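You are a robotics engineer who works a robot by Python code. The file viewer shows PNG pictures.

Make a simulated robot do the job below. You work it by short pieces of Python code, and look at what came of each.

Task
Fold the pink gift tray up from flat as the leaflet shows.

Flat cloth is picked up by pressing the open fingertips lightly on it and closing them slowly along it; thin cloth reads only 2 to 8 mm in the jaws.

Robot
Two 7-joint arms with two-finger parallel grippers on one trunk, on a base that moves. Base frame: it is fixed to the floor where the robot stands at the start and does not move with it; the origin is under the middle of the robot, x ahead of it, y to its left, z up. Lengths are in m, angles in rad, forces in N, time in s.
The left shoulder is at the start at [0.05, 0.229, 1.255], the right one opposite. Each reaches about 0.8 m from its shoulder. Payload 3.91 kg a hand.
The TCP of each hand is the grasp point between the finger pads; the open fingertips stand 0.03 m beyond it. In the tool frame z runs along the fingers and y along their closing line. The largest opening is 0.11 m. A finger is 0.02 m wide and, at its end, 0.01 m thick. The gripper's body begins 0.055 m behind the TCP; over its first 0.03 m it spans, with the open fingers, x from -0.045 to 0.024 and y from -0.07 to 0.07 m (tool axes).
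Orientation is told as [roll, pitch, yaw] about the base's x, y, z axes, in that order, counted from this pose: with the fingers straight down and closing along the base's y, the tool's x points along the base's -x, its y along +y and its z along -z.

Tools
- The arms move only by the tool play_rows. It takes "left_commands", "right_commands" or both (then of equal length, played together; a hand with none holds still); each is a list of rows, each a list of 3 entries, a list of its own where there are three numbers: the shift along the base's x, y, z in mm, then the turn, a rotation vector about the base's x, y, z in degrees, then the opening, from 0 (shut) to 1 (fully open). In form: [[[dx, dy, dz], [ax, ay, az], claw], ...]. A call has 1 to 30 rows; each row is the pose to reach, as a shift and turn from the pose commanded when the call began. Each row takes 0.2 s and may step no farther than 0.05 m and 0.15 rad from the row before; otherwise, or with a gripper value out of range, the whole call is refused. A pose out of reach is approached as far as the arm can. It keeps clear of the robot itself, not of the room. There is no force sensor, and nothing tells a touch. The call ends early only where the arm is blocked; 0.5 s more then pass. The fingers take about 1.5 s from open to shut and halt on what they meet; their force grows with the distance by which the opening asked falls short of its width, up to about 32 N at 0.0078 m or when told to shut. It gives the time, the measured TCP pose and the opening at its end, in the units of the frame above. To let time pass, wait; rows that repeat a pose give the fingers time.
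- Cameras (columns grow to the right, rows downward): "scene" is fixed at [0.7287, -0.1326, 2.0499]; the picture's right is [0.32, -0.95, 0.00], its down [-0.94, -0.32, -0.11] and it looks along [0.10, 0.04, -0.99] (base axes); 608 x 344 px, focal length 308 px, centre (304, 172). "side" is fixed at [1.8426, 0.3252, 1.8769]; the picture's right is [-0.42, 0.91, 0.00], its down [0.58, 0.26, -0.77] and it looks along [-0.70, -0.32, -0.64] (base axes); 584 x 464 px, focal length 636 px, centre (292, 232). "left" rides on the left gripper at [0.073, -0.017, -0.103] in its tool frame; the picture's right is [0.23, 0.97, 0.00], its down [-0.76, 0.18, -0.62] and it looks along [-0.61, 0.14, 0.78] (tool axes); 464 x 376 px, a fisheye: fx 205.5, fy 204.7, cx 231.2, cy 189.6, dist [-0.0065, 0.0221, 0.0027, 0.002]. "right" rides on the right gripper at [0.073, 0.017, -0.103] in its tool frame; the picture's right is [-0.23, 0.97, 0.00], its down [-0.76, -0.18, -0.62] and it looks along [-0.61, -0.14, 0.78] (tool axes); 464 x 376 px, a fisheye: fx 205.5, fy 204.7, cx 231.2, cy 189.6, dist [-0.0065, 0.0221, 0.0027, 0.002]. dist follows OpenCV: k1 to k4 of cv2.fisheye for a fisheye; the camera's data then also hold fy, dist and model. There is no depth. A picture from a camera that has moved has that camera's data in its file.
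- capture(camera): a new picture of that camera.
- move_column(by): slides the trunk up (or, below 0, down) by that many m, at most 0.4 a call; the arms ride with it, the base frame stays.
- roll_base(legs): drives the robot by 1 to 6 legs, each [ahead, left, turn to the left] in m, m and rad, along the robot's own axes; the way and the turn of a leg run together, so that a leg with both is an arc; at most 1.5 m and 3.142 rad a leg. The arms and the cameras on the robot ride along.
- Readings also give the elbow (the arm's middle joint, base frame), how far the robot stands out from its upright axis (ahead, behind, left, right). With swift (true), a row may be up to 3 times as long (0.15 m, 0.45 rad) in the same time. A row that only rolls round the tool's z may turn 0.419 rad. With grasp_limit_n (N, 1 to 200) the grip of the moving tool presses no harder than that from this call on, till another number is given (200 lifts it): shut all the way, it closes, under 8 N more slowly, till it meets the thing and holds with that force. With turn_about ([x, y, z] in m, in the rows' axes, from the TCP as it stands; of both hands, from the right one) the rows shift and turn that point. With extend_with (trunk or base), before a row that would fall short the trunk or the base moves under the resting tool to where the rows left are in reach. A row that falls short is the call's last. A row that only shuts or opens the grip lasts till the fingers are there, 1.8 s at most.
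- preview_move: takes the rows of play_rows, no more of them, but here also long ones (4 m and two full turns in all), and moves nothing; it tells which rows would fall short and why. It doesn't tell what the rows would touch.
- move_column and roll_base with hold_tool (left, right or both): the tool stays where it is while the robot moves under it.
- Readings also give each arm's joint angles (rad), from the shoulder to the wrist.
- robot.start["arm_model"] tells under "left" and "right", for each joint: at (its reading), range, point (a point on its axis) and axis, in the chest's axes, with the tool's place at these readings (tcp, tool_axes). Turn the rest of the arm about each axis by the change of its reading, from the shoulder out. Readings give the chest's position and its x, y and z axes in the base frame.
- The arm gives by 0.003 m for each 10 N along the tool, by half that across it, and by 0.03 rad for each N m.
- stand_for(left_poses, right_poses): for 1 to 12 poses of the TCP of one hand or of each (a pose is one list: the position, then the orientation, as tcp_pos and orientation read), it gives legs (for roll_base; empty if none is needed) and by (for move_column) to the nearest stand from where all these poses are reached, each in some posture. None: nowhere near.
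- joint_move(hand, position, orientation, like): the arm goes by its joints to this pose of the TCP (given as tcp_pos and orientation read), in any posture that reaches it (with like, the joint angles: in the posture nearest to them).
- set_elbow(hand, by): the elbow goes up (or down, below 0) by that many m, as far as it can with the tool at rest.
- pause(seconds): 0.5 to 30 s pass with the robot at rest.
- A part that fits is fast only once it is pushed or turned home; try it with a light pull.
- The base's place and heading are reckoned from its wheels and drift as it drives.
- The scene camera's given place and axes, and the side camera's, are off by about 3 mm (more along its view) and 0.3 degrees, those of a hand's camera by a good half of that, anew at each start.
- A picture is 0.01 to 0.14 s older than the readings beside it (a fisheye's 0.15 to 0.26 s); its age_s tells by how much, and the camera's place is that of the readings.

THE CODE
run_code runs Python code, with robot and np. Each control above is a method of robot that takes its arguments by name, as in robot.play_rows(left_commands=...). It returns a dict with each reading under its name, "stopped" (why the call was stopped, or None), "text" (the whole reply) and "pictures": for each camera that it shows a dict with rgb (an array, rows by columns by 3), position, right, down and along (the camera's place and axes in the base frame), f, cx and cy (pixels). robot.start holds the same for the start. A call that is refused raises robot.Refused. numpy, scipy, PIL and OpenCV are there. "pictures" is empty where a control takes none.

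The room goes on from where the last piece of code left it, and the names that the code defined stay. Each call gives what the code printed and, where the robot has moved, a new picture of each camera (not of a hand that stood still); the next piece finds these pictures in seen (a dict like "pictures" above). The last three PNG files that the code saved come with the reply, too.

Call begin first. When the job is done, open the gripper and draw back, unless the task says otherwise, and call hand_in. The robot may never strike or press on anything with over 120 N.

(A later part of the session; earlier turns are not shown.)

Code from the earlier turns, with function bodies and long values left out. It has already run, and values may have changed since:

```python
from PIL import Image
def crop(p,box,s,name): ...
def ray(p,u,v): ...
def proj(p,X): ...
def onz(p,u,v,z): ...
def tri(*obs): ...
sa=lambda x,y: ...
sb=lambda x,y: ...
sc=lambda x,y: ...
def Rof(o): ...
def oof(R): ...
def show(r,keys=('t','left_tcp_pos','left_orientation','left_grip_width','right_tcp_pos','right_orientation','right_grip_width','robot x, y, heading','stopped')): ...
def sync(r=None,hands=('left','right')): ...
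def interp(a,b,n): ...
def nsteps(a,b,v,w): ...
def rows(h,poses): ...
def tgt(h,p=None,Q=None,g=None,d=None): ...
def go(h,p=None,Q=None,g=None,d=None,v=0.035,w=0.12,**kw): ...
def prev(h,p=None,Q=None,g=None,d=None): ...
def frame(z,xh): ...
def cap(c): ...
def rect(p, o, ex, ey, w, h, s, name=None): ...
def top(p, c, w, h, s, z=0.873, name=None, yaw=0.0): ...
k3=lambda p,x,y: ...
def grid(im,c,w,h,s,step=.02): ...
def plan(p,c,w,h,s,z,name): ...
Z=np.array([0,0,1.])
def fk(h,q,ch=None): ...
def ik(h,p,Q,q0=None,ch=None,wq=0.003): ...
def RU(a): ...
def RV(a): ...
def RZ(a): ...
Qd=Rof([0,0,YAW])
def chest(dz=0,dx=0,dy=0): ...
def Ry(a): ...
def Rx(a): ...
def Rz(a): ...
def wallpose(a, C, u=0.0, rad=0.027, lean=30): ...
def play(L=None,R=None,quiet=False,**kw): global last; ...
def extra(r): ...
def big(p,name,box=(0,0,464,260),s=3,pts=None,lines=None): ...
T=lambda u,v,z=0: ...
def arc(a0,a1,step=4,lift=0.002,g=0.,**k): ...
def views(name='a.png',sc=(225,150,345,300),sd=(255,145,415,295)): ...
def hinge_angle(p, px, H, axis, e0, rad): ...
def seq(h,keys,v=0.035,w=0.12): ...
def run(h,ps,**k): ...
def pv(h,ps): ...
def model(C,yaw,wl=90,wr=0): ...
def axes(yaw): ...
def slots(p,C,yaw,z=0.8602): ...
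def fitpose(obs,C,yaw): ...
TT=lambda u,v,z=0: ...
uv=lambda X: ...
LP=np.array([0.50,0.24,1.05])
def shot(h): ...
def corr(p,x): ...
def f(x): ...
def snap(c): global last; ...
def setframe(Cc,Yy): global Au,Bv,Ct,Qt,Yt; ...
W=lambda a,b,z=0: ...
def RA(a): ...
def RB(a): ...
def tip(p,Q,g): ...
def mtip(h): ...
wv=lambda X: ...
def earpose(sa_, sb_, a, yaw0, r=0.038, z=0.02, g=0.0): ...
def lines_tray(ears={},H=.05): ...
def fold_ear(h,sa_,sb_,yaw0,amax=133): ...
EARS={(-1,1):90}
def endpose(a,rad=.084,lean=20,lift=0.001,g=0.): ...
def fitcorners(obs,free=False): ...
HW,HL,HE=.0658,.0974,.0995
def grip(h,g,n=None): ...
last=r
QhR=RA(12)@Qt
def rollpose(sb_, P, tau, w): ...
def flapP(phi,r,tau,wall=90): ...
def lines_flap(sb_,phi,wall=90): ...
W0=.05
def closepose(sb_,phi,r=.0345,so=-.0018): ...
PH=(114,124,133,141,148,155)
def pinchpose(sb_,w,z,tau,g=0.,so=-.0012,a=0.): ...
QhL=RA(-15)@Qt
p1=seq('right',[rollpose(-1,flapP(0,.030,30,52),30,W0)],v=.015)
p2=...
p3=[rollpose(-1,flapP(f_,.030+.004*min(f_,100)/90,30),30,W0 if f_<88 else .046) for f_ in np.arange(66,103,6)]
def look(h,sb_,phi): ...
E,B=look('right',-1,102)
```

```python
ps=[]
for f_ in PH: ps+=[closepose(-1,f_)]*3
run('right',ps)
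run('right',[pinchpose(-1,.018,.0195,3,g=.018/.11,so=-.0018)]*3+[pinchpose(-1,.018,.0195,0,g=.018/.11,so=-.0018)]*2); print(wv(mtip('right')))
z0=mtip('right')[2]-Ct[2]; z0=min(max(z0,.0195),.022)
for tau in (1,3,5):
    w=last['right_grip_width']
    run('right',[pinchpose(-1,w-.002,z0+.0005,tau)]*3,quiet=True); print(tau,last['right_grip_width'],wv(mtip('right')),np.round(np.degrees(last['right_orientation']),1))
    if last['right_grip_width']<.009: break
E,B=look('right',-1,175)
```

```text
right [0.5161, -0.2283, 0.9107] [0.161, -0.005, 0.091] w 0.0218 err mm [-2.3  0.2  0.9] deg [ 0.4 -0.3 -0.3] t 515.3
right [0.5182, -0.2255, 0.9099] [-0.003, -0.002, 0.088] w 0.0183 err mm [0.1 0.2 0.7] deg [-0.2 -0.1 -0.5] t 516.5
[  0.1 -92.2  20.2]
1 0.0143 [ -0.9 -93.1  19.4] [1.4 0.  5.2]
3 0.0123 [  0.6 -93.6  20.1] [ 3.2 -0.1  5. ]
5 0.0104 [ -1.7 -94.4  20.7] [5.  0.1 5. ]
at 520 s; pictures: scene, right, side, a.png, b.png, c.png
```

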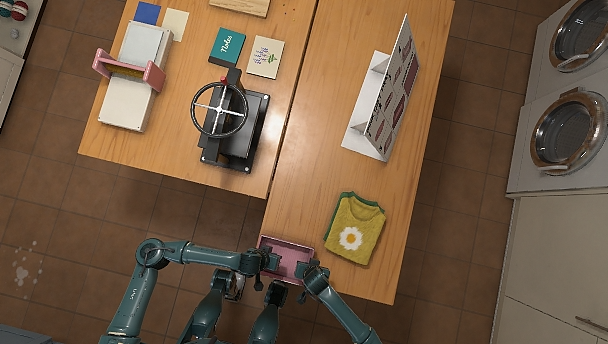

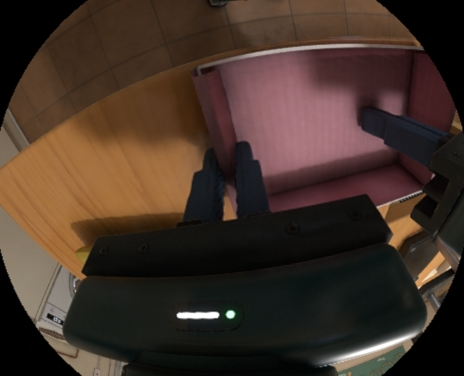

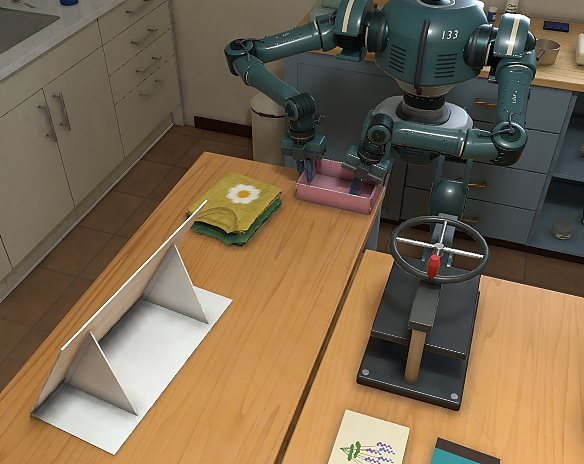

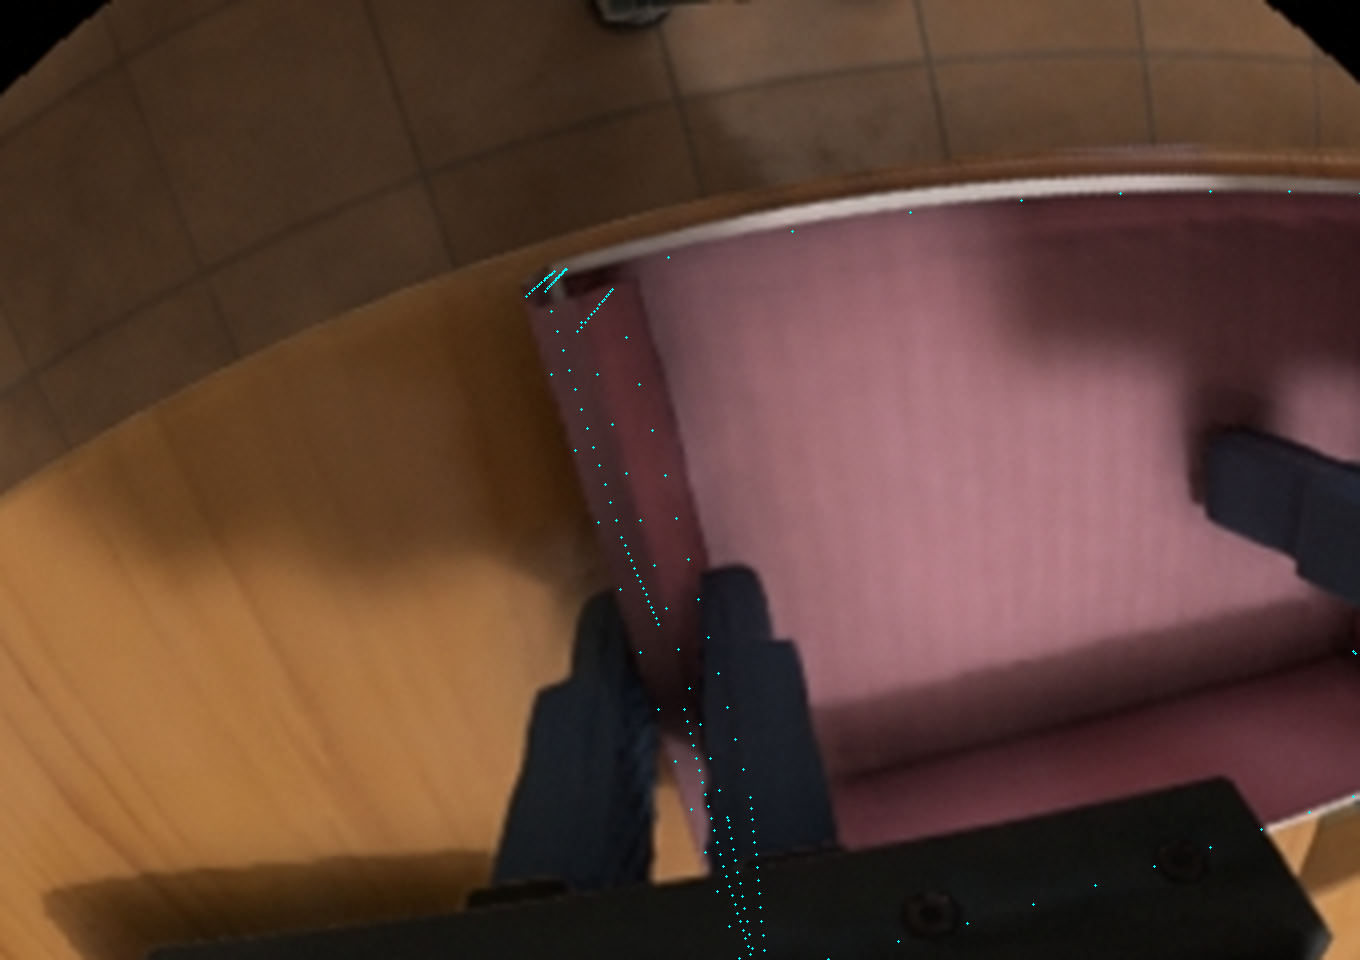

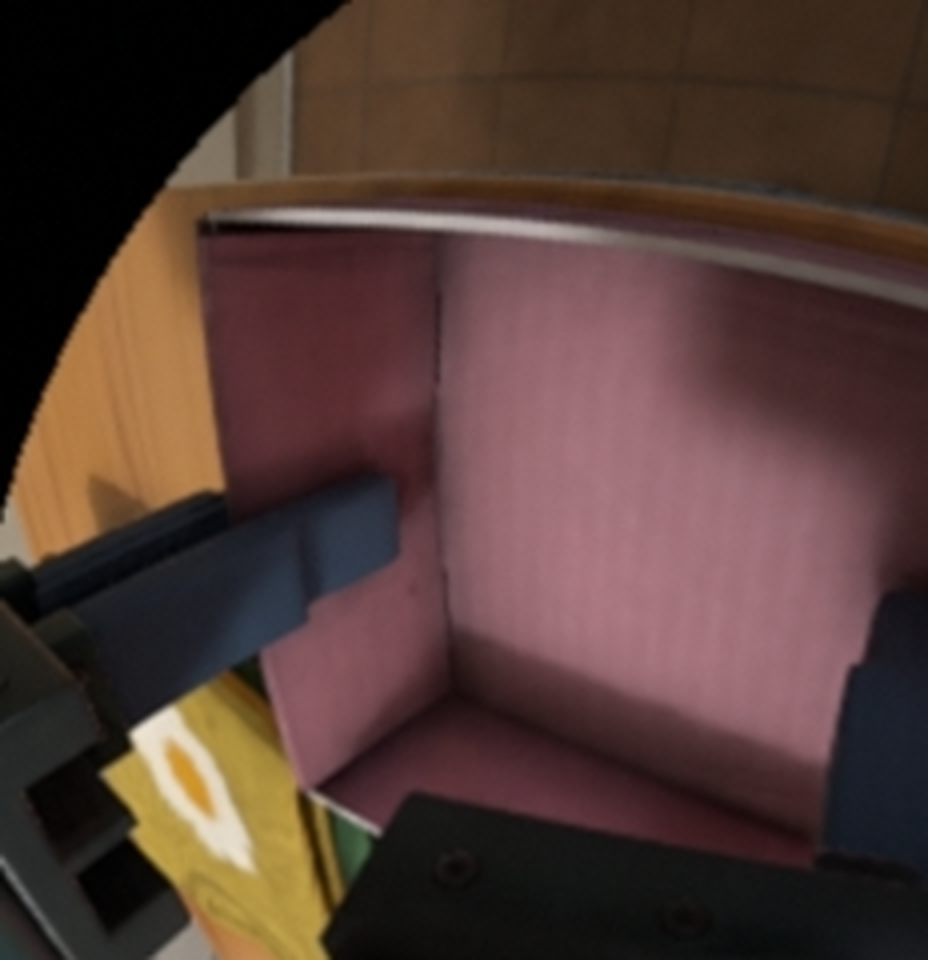

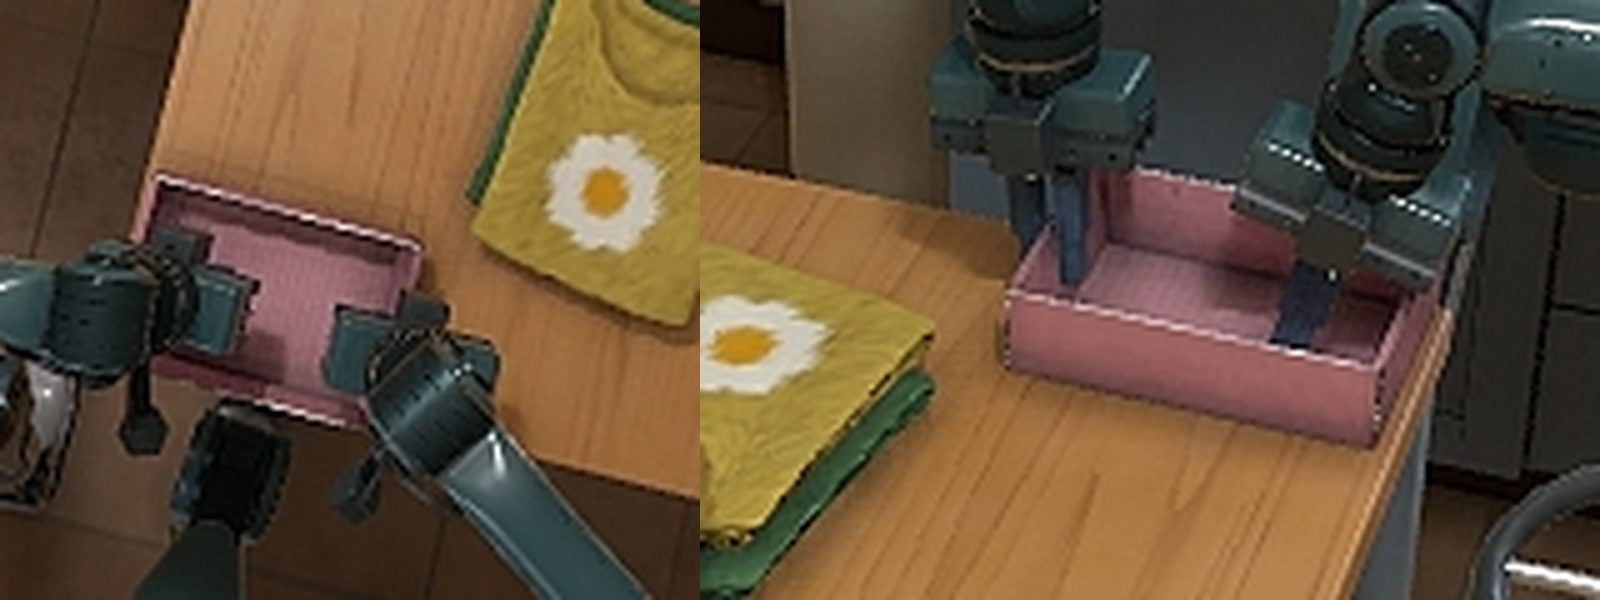

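```python
run('right',[pinchpose(-1,.018,.020,2,g=.018/.11,so=-.0025)]*3)
run('right',[pinchpose(-1,.018,z,-1,g=.018/.11,so=-.0025) for z in (.016,.012,.008,.007,.007)])
run('right',[pinchpose(-1,.010,.007,-1,so=-.0015)]*4); print(wv(mtip('right')))
for tau in (0,1.5):
    w=last['right_grip_width']
    run('right',[pinchpose(-1,w,.0075,tau)]*3,quiet=True); print(tau,last['right_grip_width'],wv(mtip('right')),np.round(np.degrees(last['right_orientation']),1))
E,B=look('right',-1,180)
```

```text
right [0.5178, -0.2252, 0.91] [0.038, 0.0, 0.094] w 0.0181 err mm [-0.5  2.3  0.3] deg [ 0.2  0.  -0.1] t 521.5
right [0.5175, -0.2258, 0.8941] [-0.011, 0.003, 0.091] w 0.0182 err mm [-0.7  0.1 -2.6] deg [ 0.4  0.2 -0.3] t 523.2
right [0.5175, -0.2294, 0.8962] [-0.013, -0.002, 0.088] w 0.0061 err mm [-0.9 -0.5 -0.5] deg [ 0.3 -0.1 -0.5] t 524.4
[ -0.9 -96.3   6.5]
0 0.0061 [ -1.8 -96.1   6.1] [0.1 0.  5.2]
1.5 0.0062 [ -1.5 -97.9   6.5] [ 0.8 -0.1  5.4]
at 527 s; pictures: scene, right, side, a.png, b.png, c.png
```

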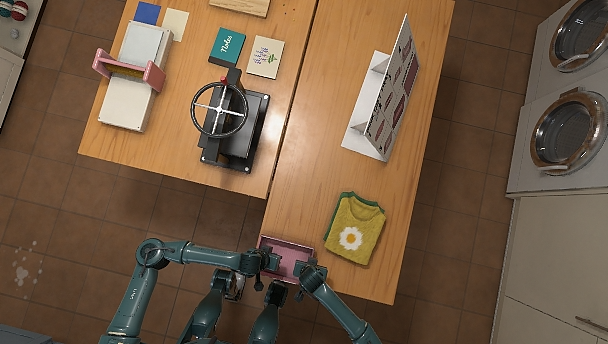

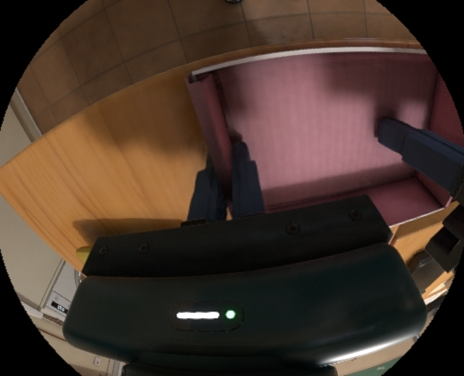

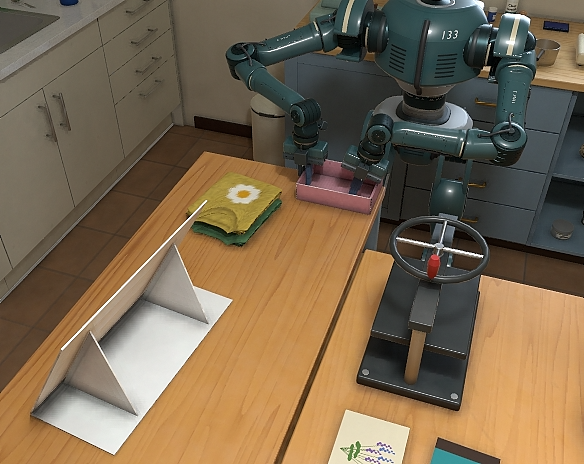

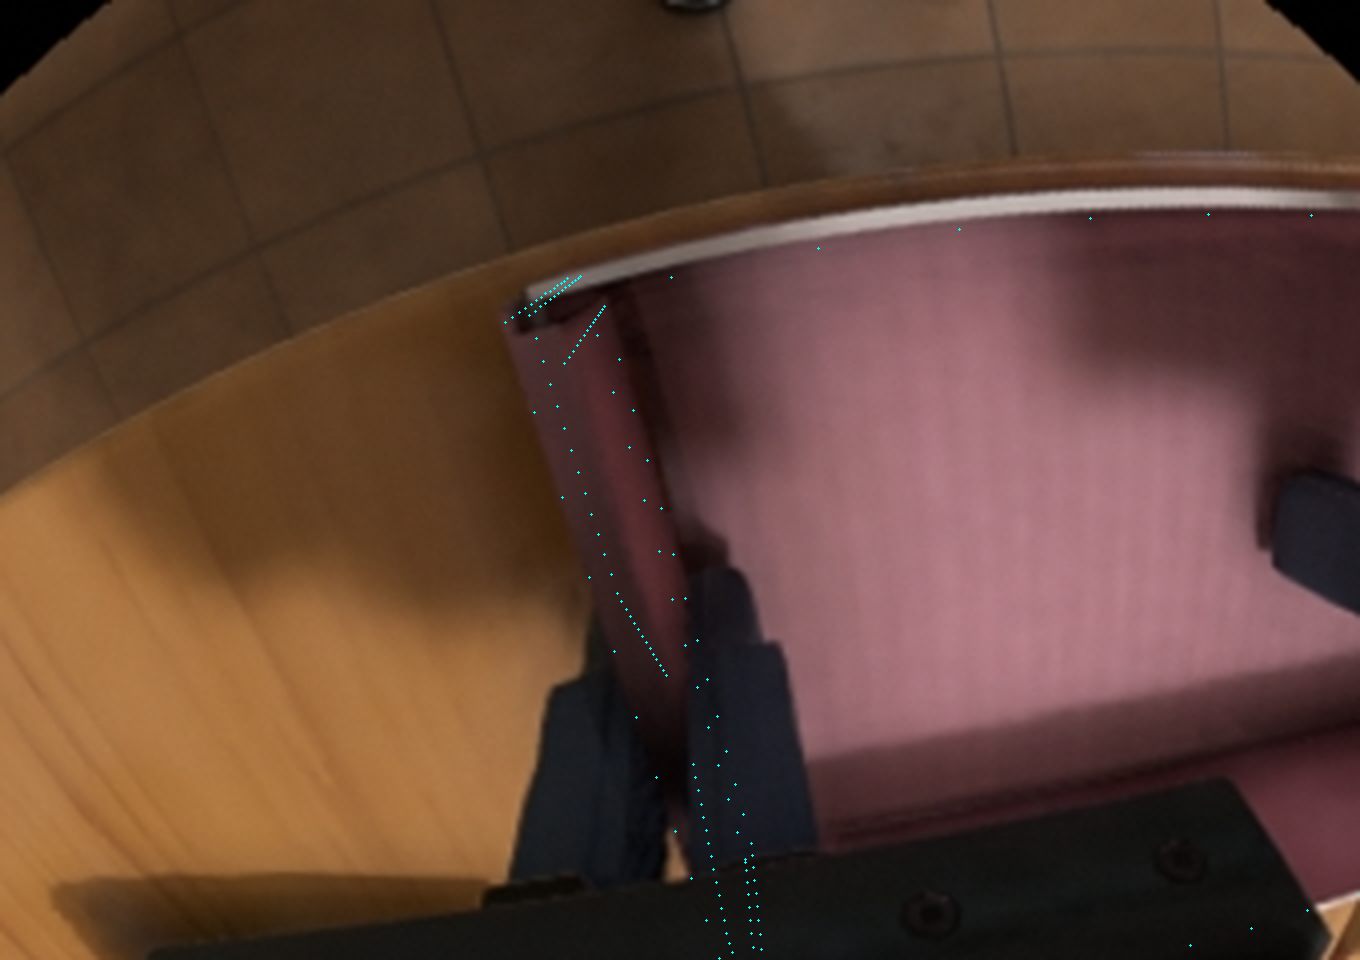

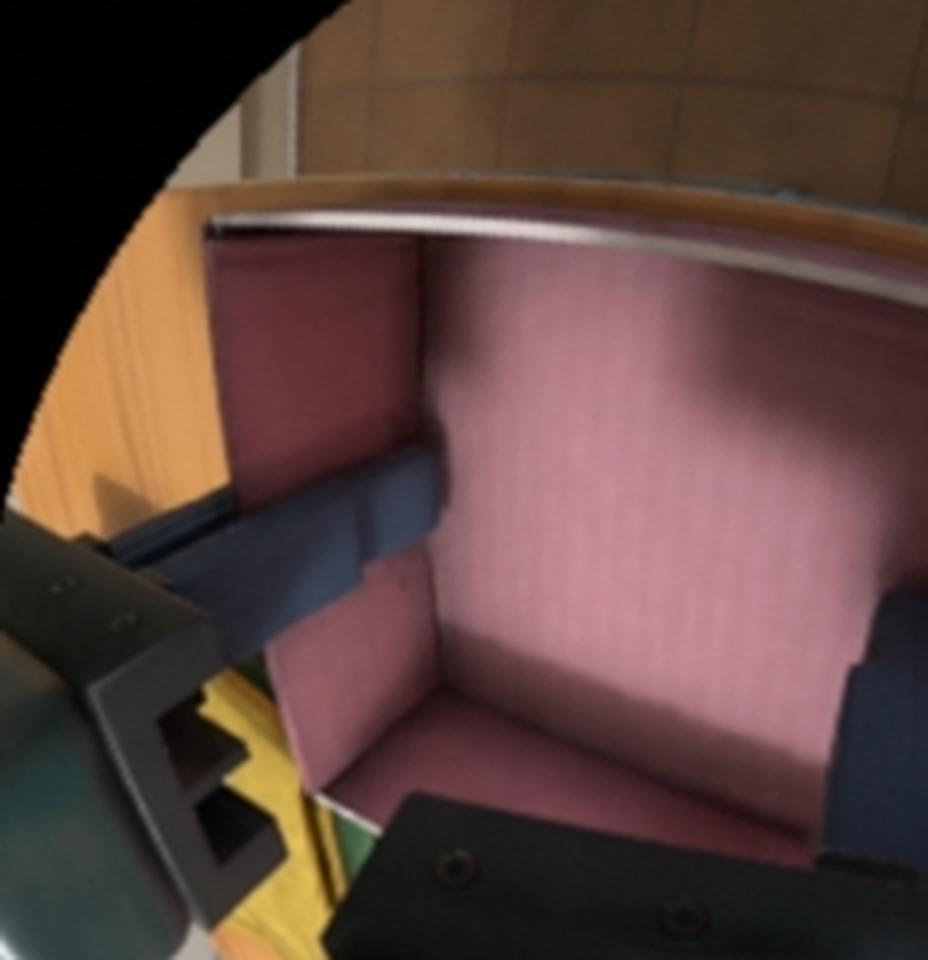

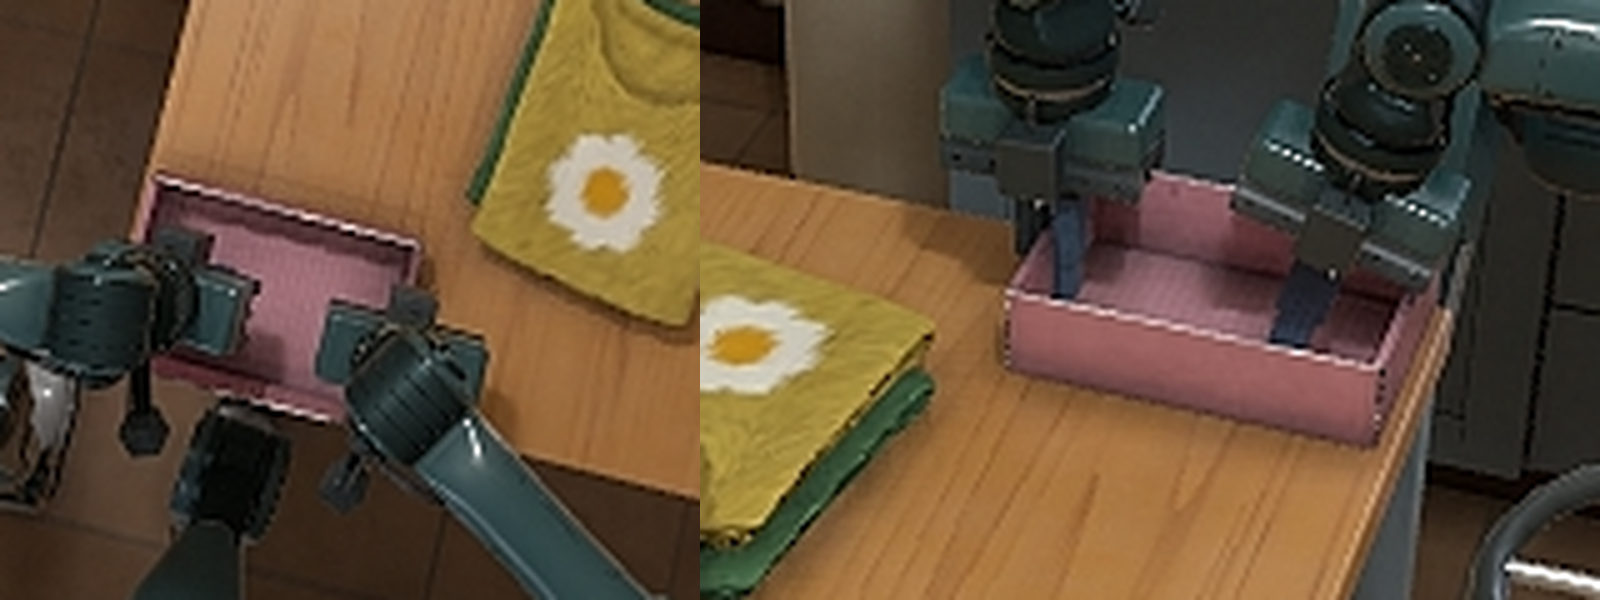

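```python
run('right',[pinchpose(-1,.006,.0075,0,g=.25)]*3); grip('right',.25)
go('right',d=Z*.065,v=.02)
robot.pause(seconds=2)
E,B=look('right',-1,180)
```

```text
right [0.5176, -0.23, 0.8966] [0.006, -0.003, 0.091] w 0.0281 err mm [-1.1  1.1 -0.6] deg [ 0.4 -0.1 -0.3] t 528.7
right grip 0.0281
right [0.5155, -0.2301, 0.9607] [0.005, -0.003, 0.093] w 0.0281 err mm [-3.2  1.  -1.5] deg [ 0.3 -0.1 -0.2] t 530.5
at 534 s; pictures: scene, right, side, a.png, b.png, c.png
```

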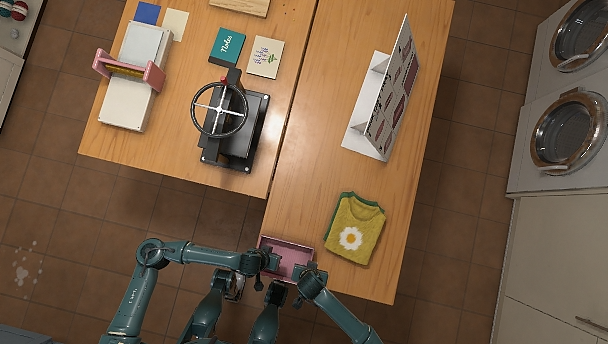

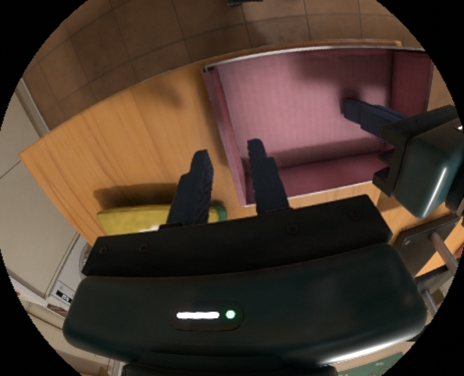

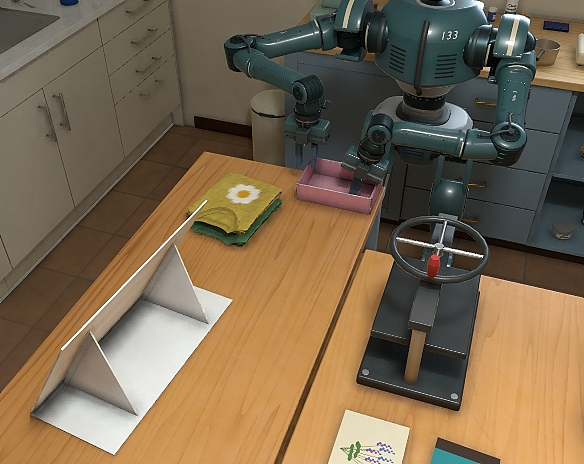

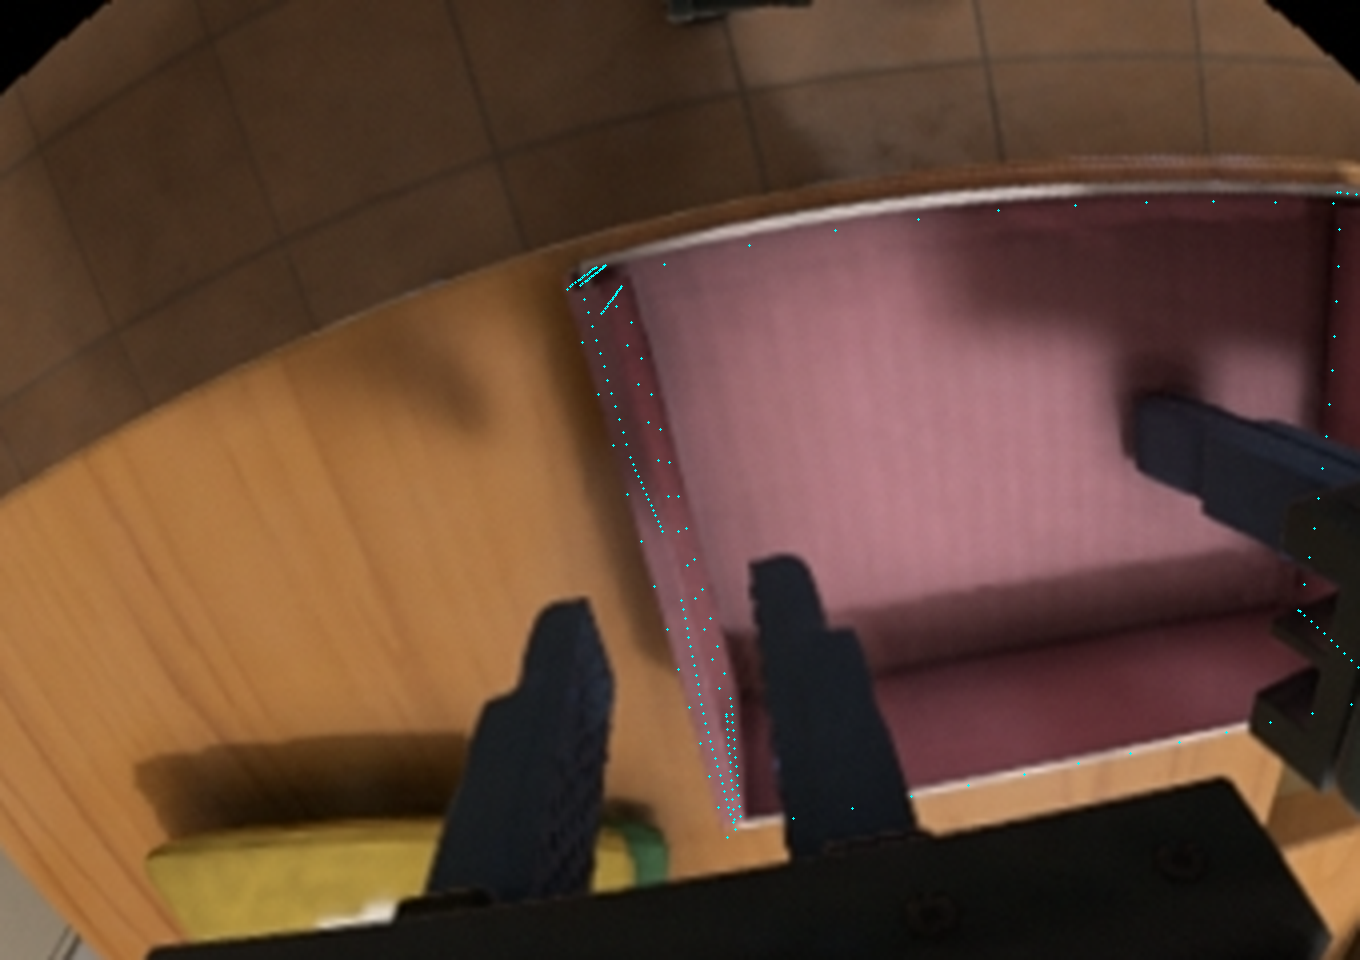

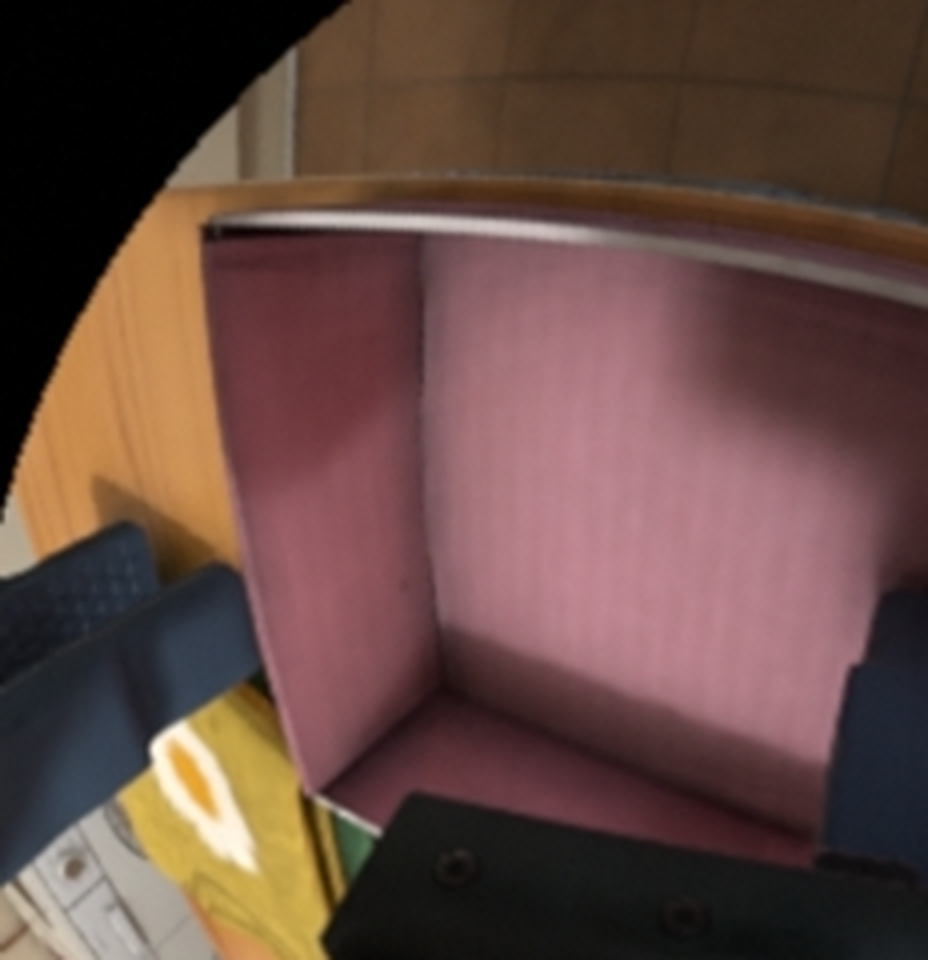

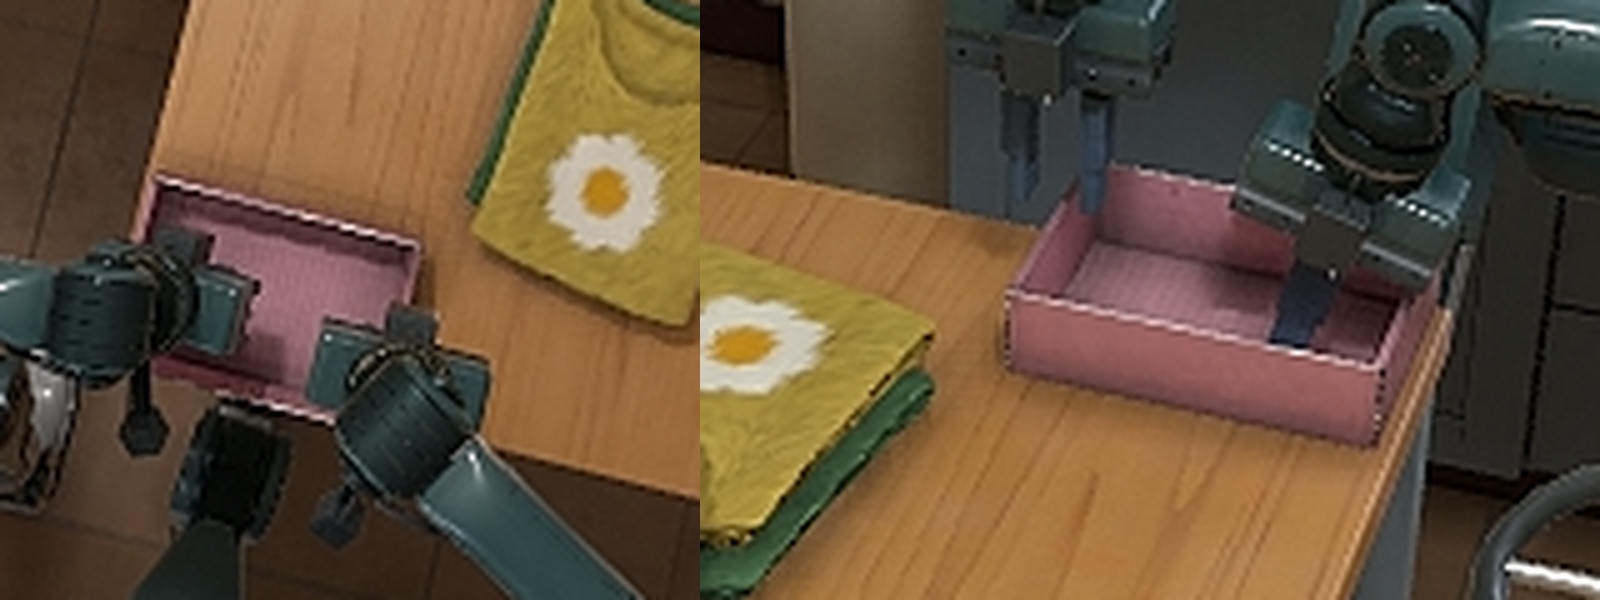

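```python
setframe(Ct+Bv*.001-Au*.001,Yt)
grip('right',0.,32)
run('right',seq('right',[tip(W(0,-.0965,.066),Qt,0.)]))
B0=snap('left')
for z in (.060,.057,.055,.053,.051):
    run('right',[tip(W(0,-.0965,z),Qt,0.)]*2,quiet=True); print('R',z,wv(mtip('right')))
run('right',seq('right',[tip(W(0,-.0965,.075),Qt,0.)],v=.015),quiet=True)
B1=snap('left')
run('left',seq('left',[tip(W(0,.035,.02),QhL,0.),tip(W(0,.04,.08),QhL,0.),tip(W(0,.0965,.07),Qt,0.)],v=.025))
E0=snap('right')
for z in (.060,.057,.055,.053,.051):
    run('left',[tip(W(0,.0965,z),Qt,0.)]*2,quiet=True); print('L',z,wv(mtip('left')))
run('left',seq('left',[tip(W(0,.0965,.075),Qt,0.)],v=.015),quiet=True)
E1=snap('right')
def pair(ps_,box,s,name):
    ims=[Image.fromarray(p['rgb']).crop(box) for p in ps_]; ims=[i.resize((i.width*s,i.height*s),Image.LANCZOS) for i in ims]
    o=Image.new('RGB',(sum(i.width for i in ims),ims[0].height))
    for k,i in enumerate(ims): o.paste(i,(k*i.width,0))
    o.save(name)
pair([B0,B1],(35,40,135,215),6,'a.png'); pair([E0,E1],(360,30,460,200),6,'b.png')
```

```text
right grip 0.0002
right [0.5146, -0.2284, 0.9543] [0.006, -0.001, 0.093] w 0.0002 err mm [-2.9  0.6 -1.4] deg [ 0.3 -0.  -0.2] t 535.3
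R 0.06 [ -1.5 -94.9  59.8]
R 0.057 [ -2.1 -94.1  56.2]
R 0.055 [ -1.9 -94.2  55.1]
R 0.053 [ -2.1 -93.7  53.9]
R 0.051 [ -2.  -94.1  53.5]
left [0.499, -0.0356, 0.9609] [0.001, 0.002, 0.096] w 0.0 err mm [0.1 1.3 1.2] deg [ 0.   0.1 -0. ] t 542.0
L 0.06 [-1.  95.6 59.7]
L 0.057 [-2.4 96.5 57.1]
L 0.055 [-0.2 96.4 55.3]
L 0.053 [-1.6 97.4 53.7]
L 0.051 [-1.6 97.2 53.6]
at 547 s; pictures: scene, right, left, side, a.png, b.png
```

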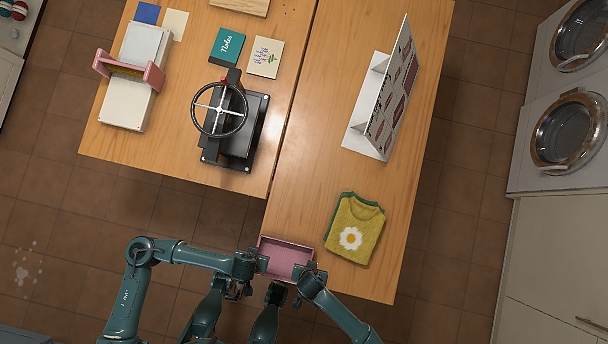

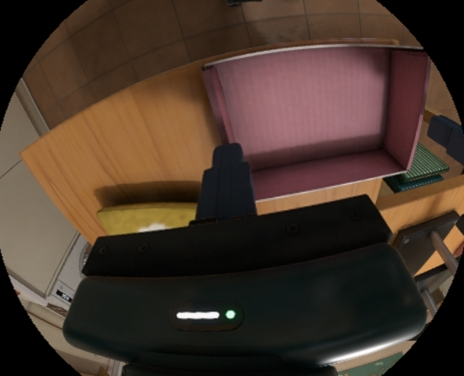

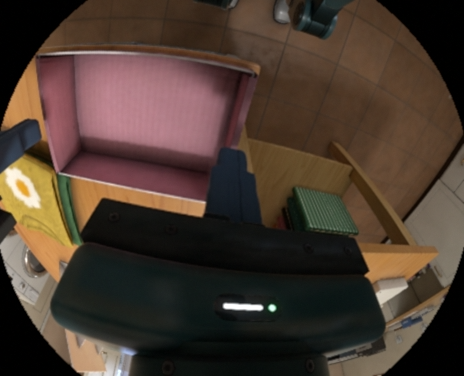

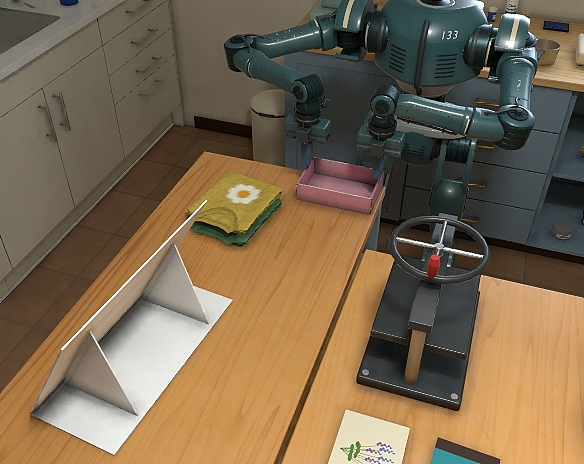

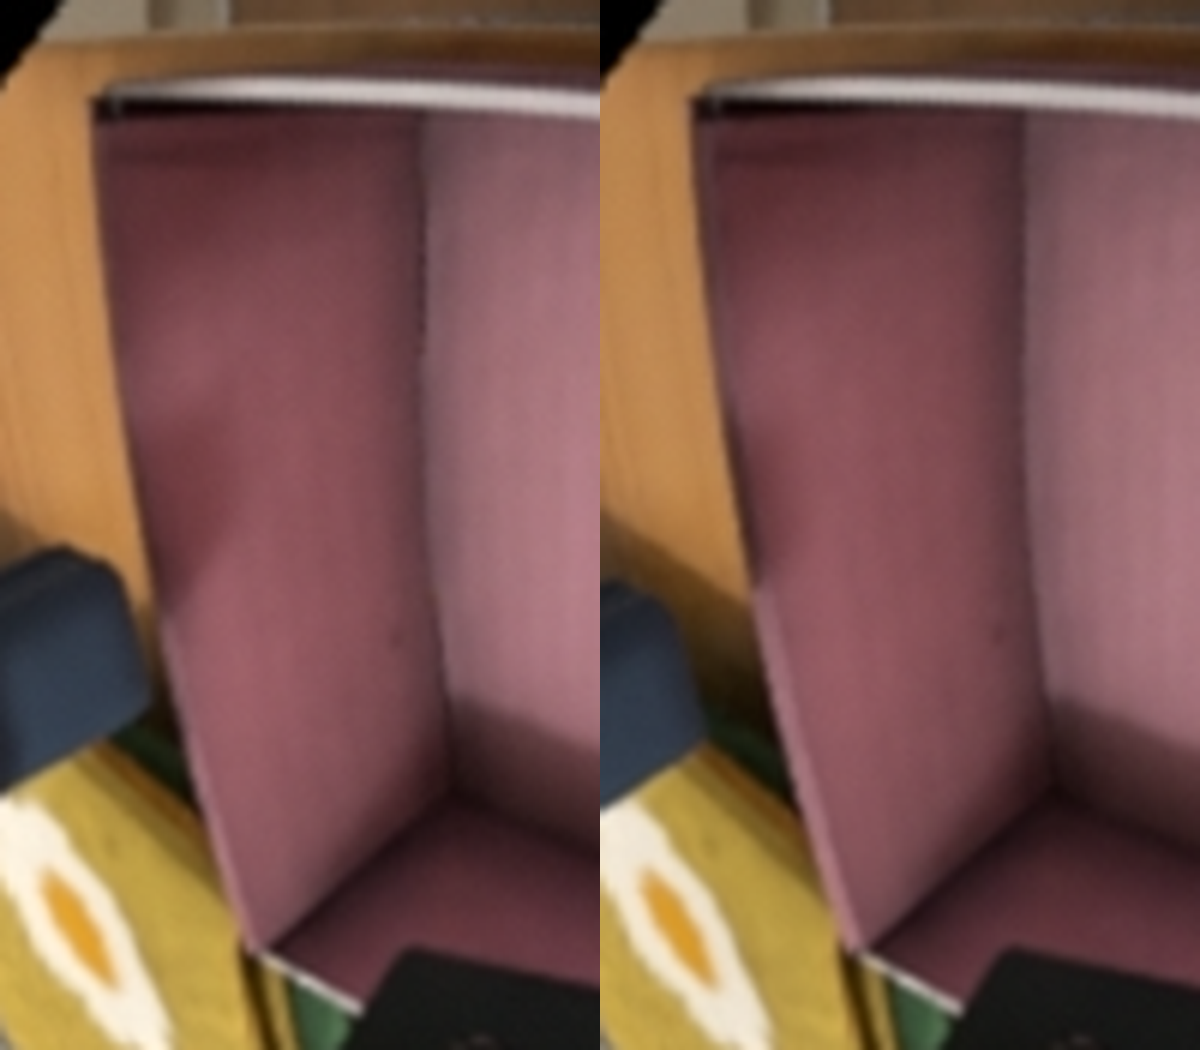

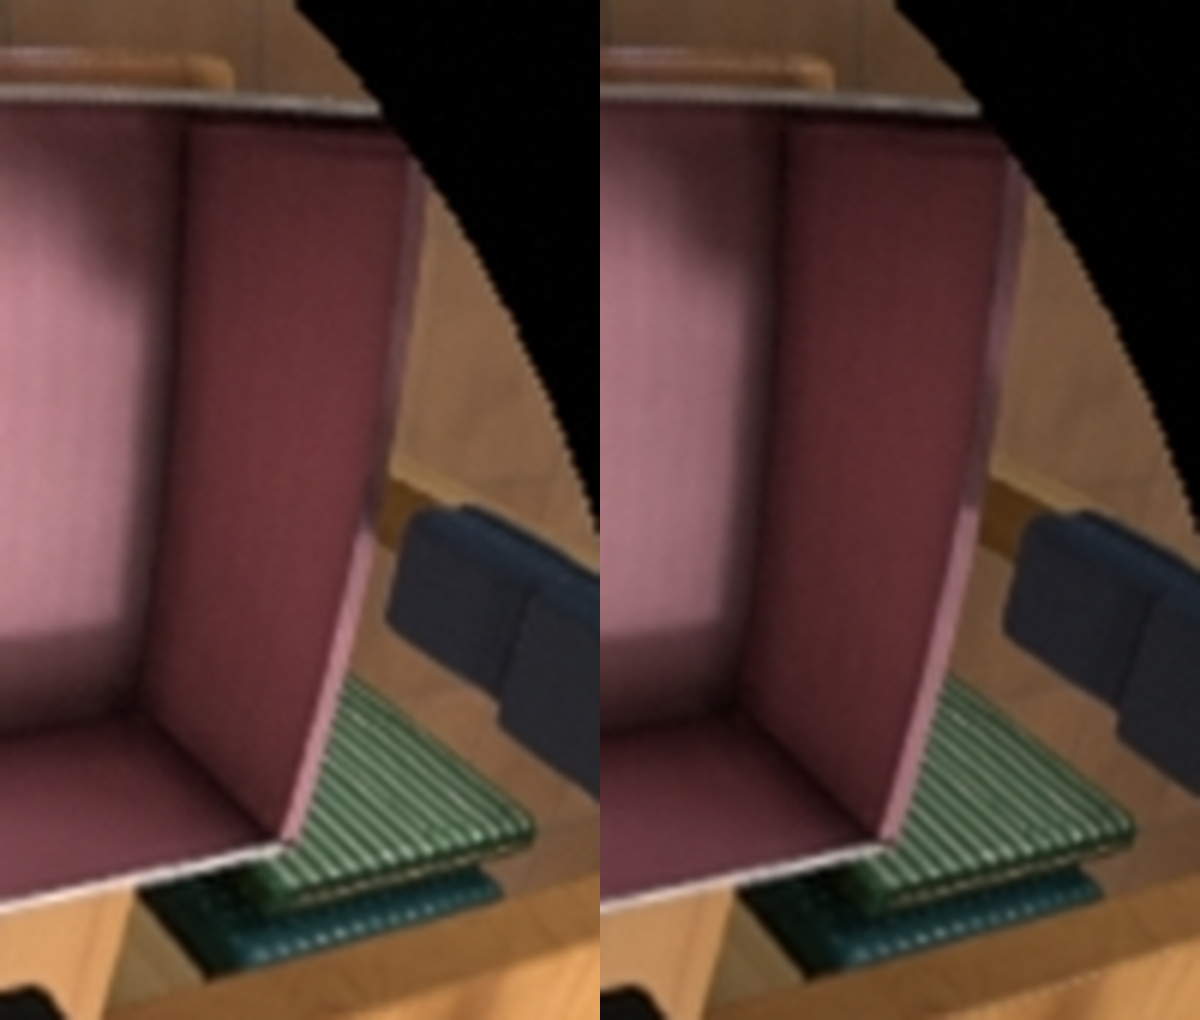

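```python
go('left',d=Z*.03,quiet=True); go('left',LP,RA(-15)@Qd,g=1.)
grip('right',.3)
run('right',seq('right',[tip(W(0,-.06,.10),RZ(-45)@Qt,.3),tip(W(HW,0,.09),RZ(-90)@Qt,.3)]))
E=snap('right'); big(E,'a.png',lines=lines_tray(EARS))
run('right',seq('right',[tip(W(HW,0,.017),RZ(-90)@Qt,.3)],v=.02))
grip('right',0.,25)
go('right',d=Z*.06,v=.01)
E=snap('right'); big(E,'b.png')
views('c.png',sc=(230,200,370,320),sd=(255,115,435,245))
```

```text
left [0.4979, 0.243, 1.05] [-0.261, -0.001, 0.093] w 0.1096 err mm [-2.1  3.   0. ] deg [ 0.1 -0.1 -0.2] t 549.5
right grip 0.0329
right [0.5731, -0.1267, 0.9789] [-0.001, 0.001, -1.477] w 0.0329 err mm [-0.6 -0.1 -0.8] deg [ 0.1  0.1 -0.2] t 553.9
right [0.5706, -0.1254, 0.9058] [0.003, 0.0, -1.479] w 0.0329 err mm [-3.1  1.2 -0.9] deg [ 0.  -0.2 -0.3] t 555.7
right grip 0.0012
right [0.5716, -0.1271, 0.9659] [0.003, 0.002, -1.479] w 0.0012 err mm [-2.1 -0.5 -0.8] deg [ 0.1 -0.2 -0.3] t 558.9
at 560 s; pictures: scene, right, left, side, a.png, b.png, c.png
```

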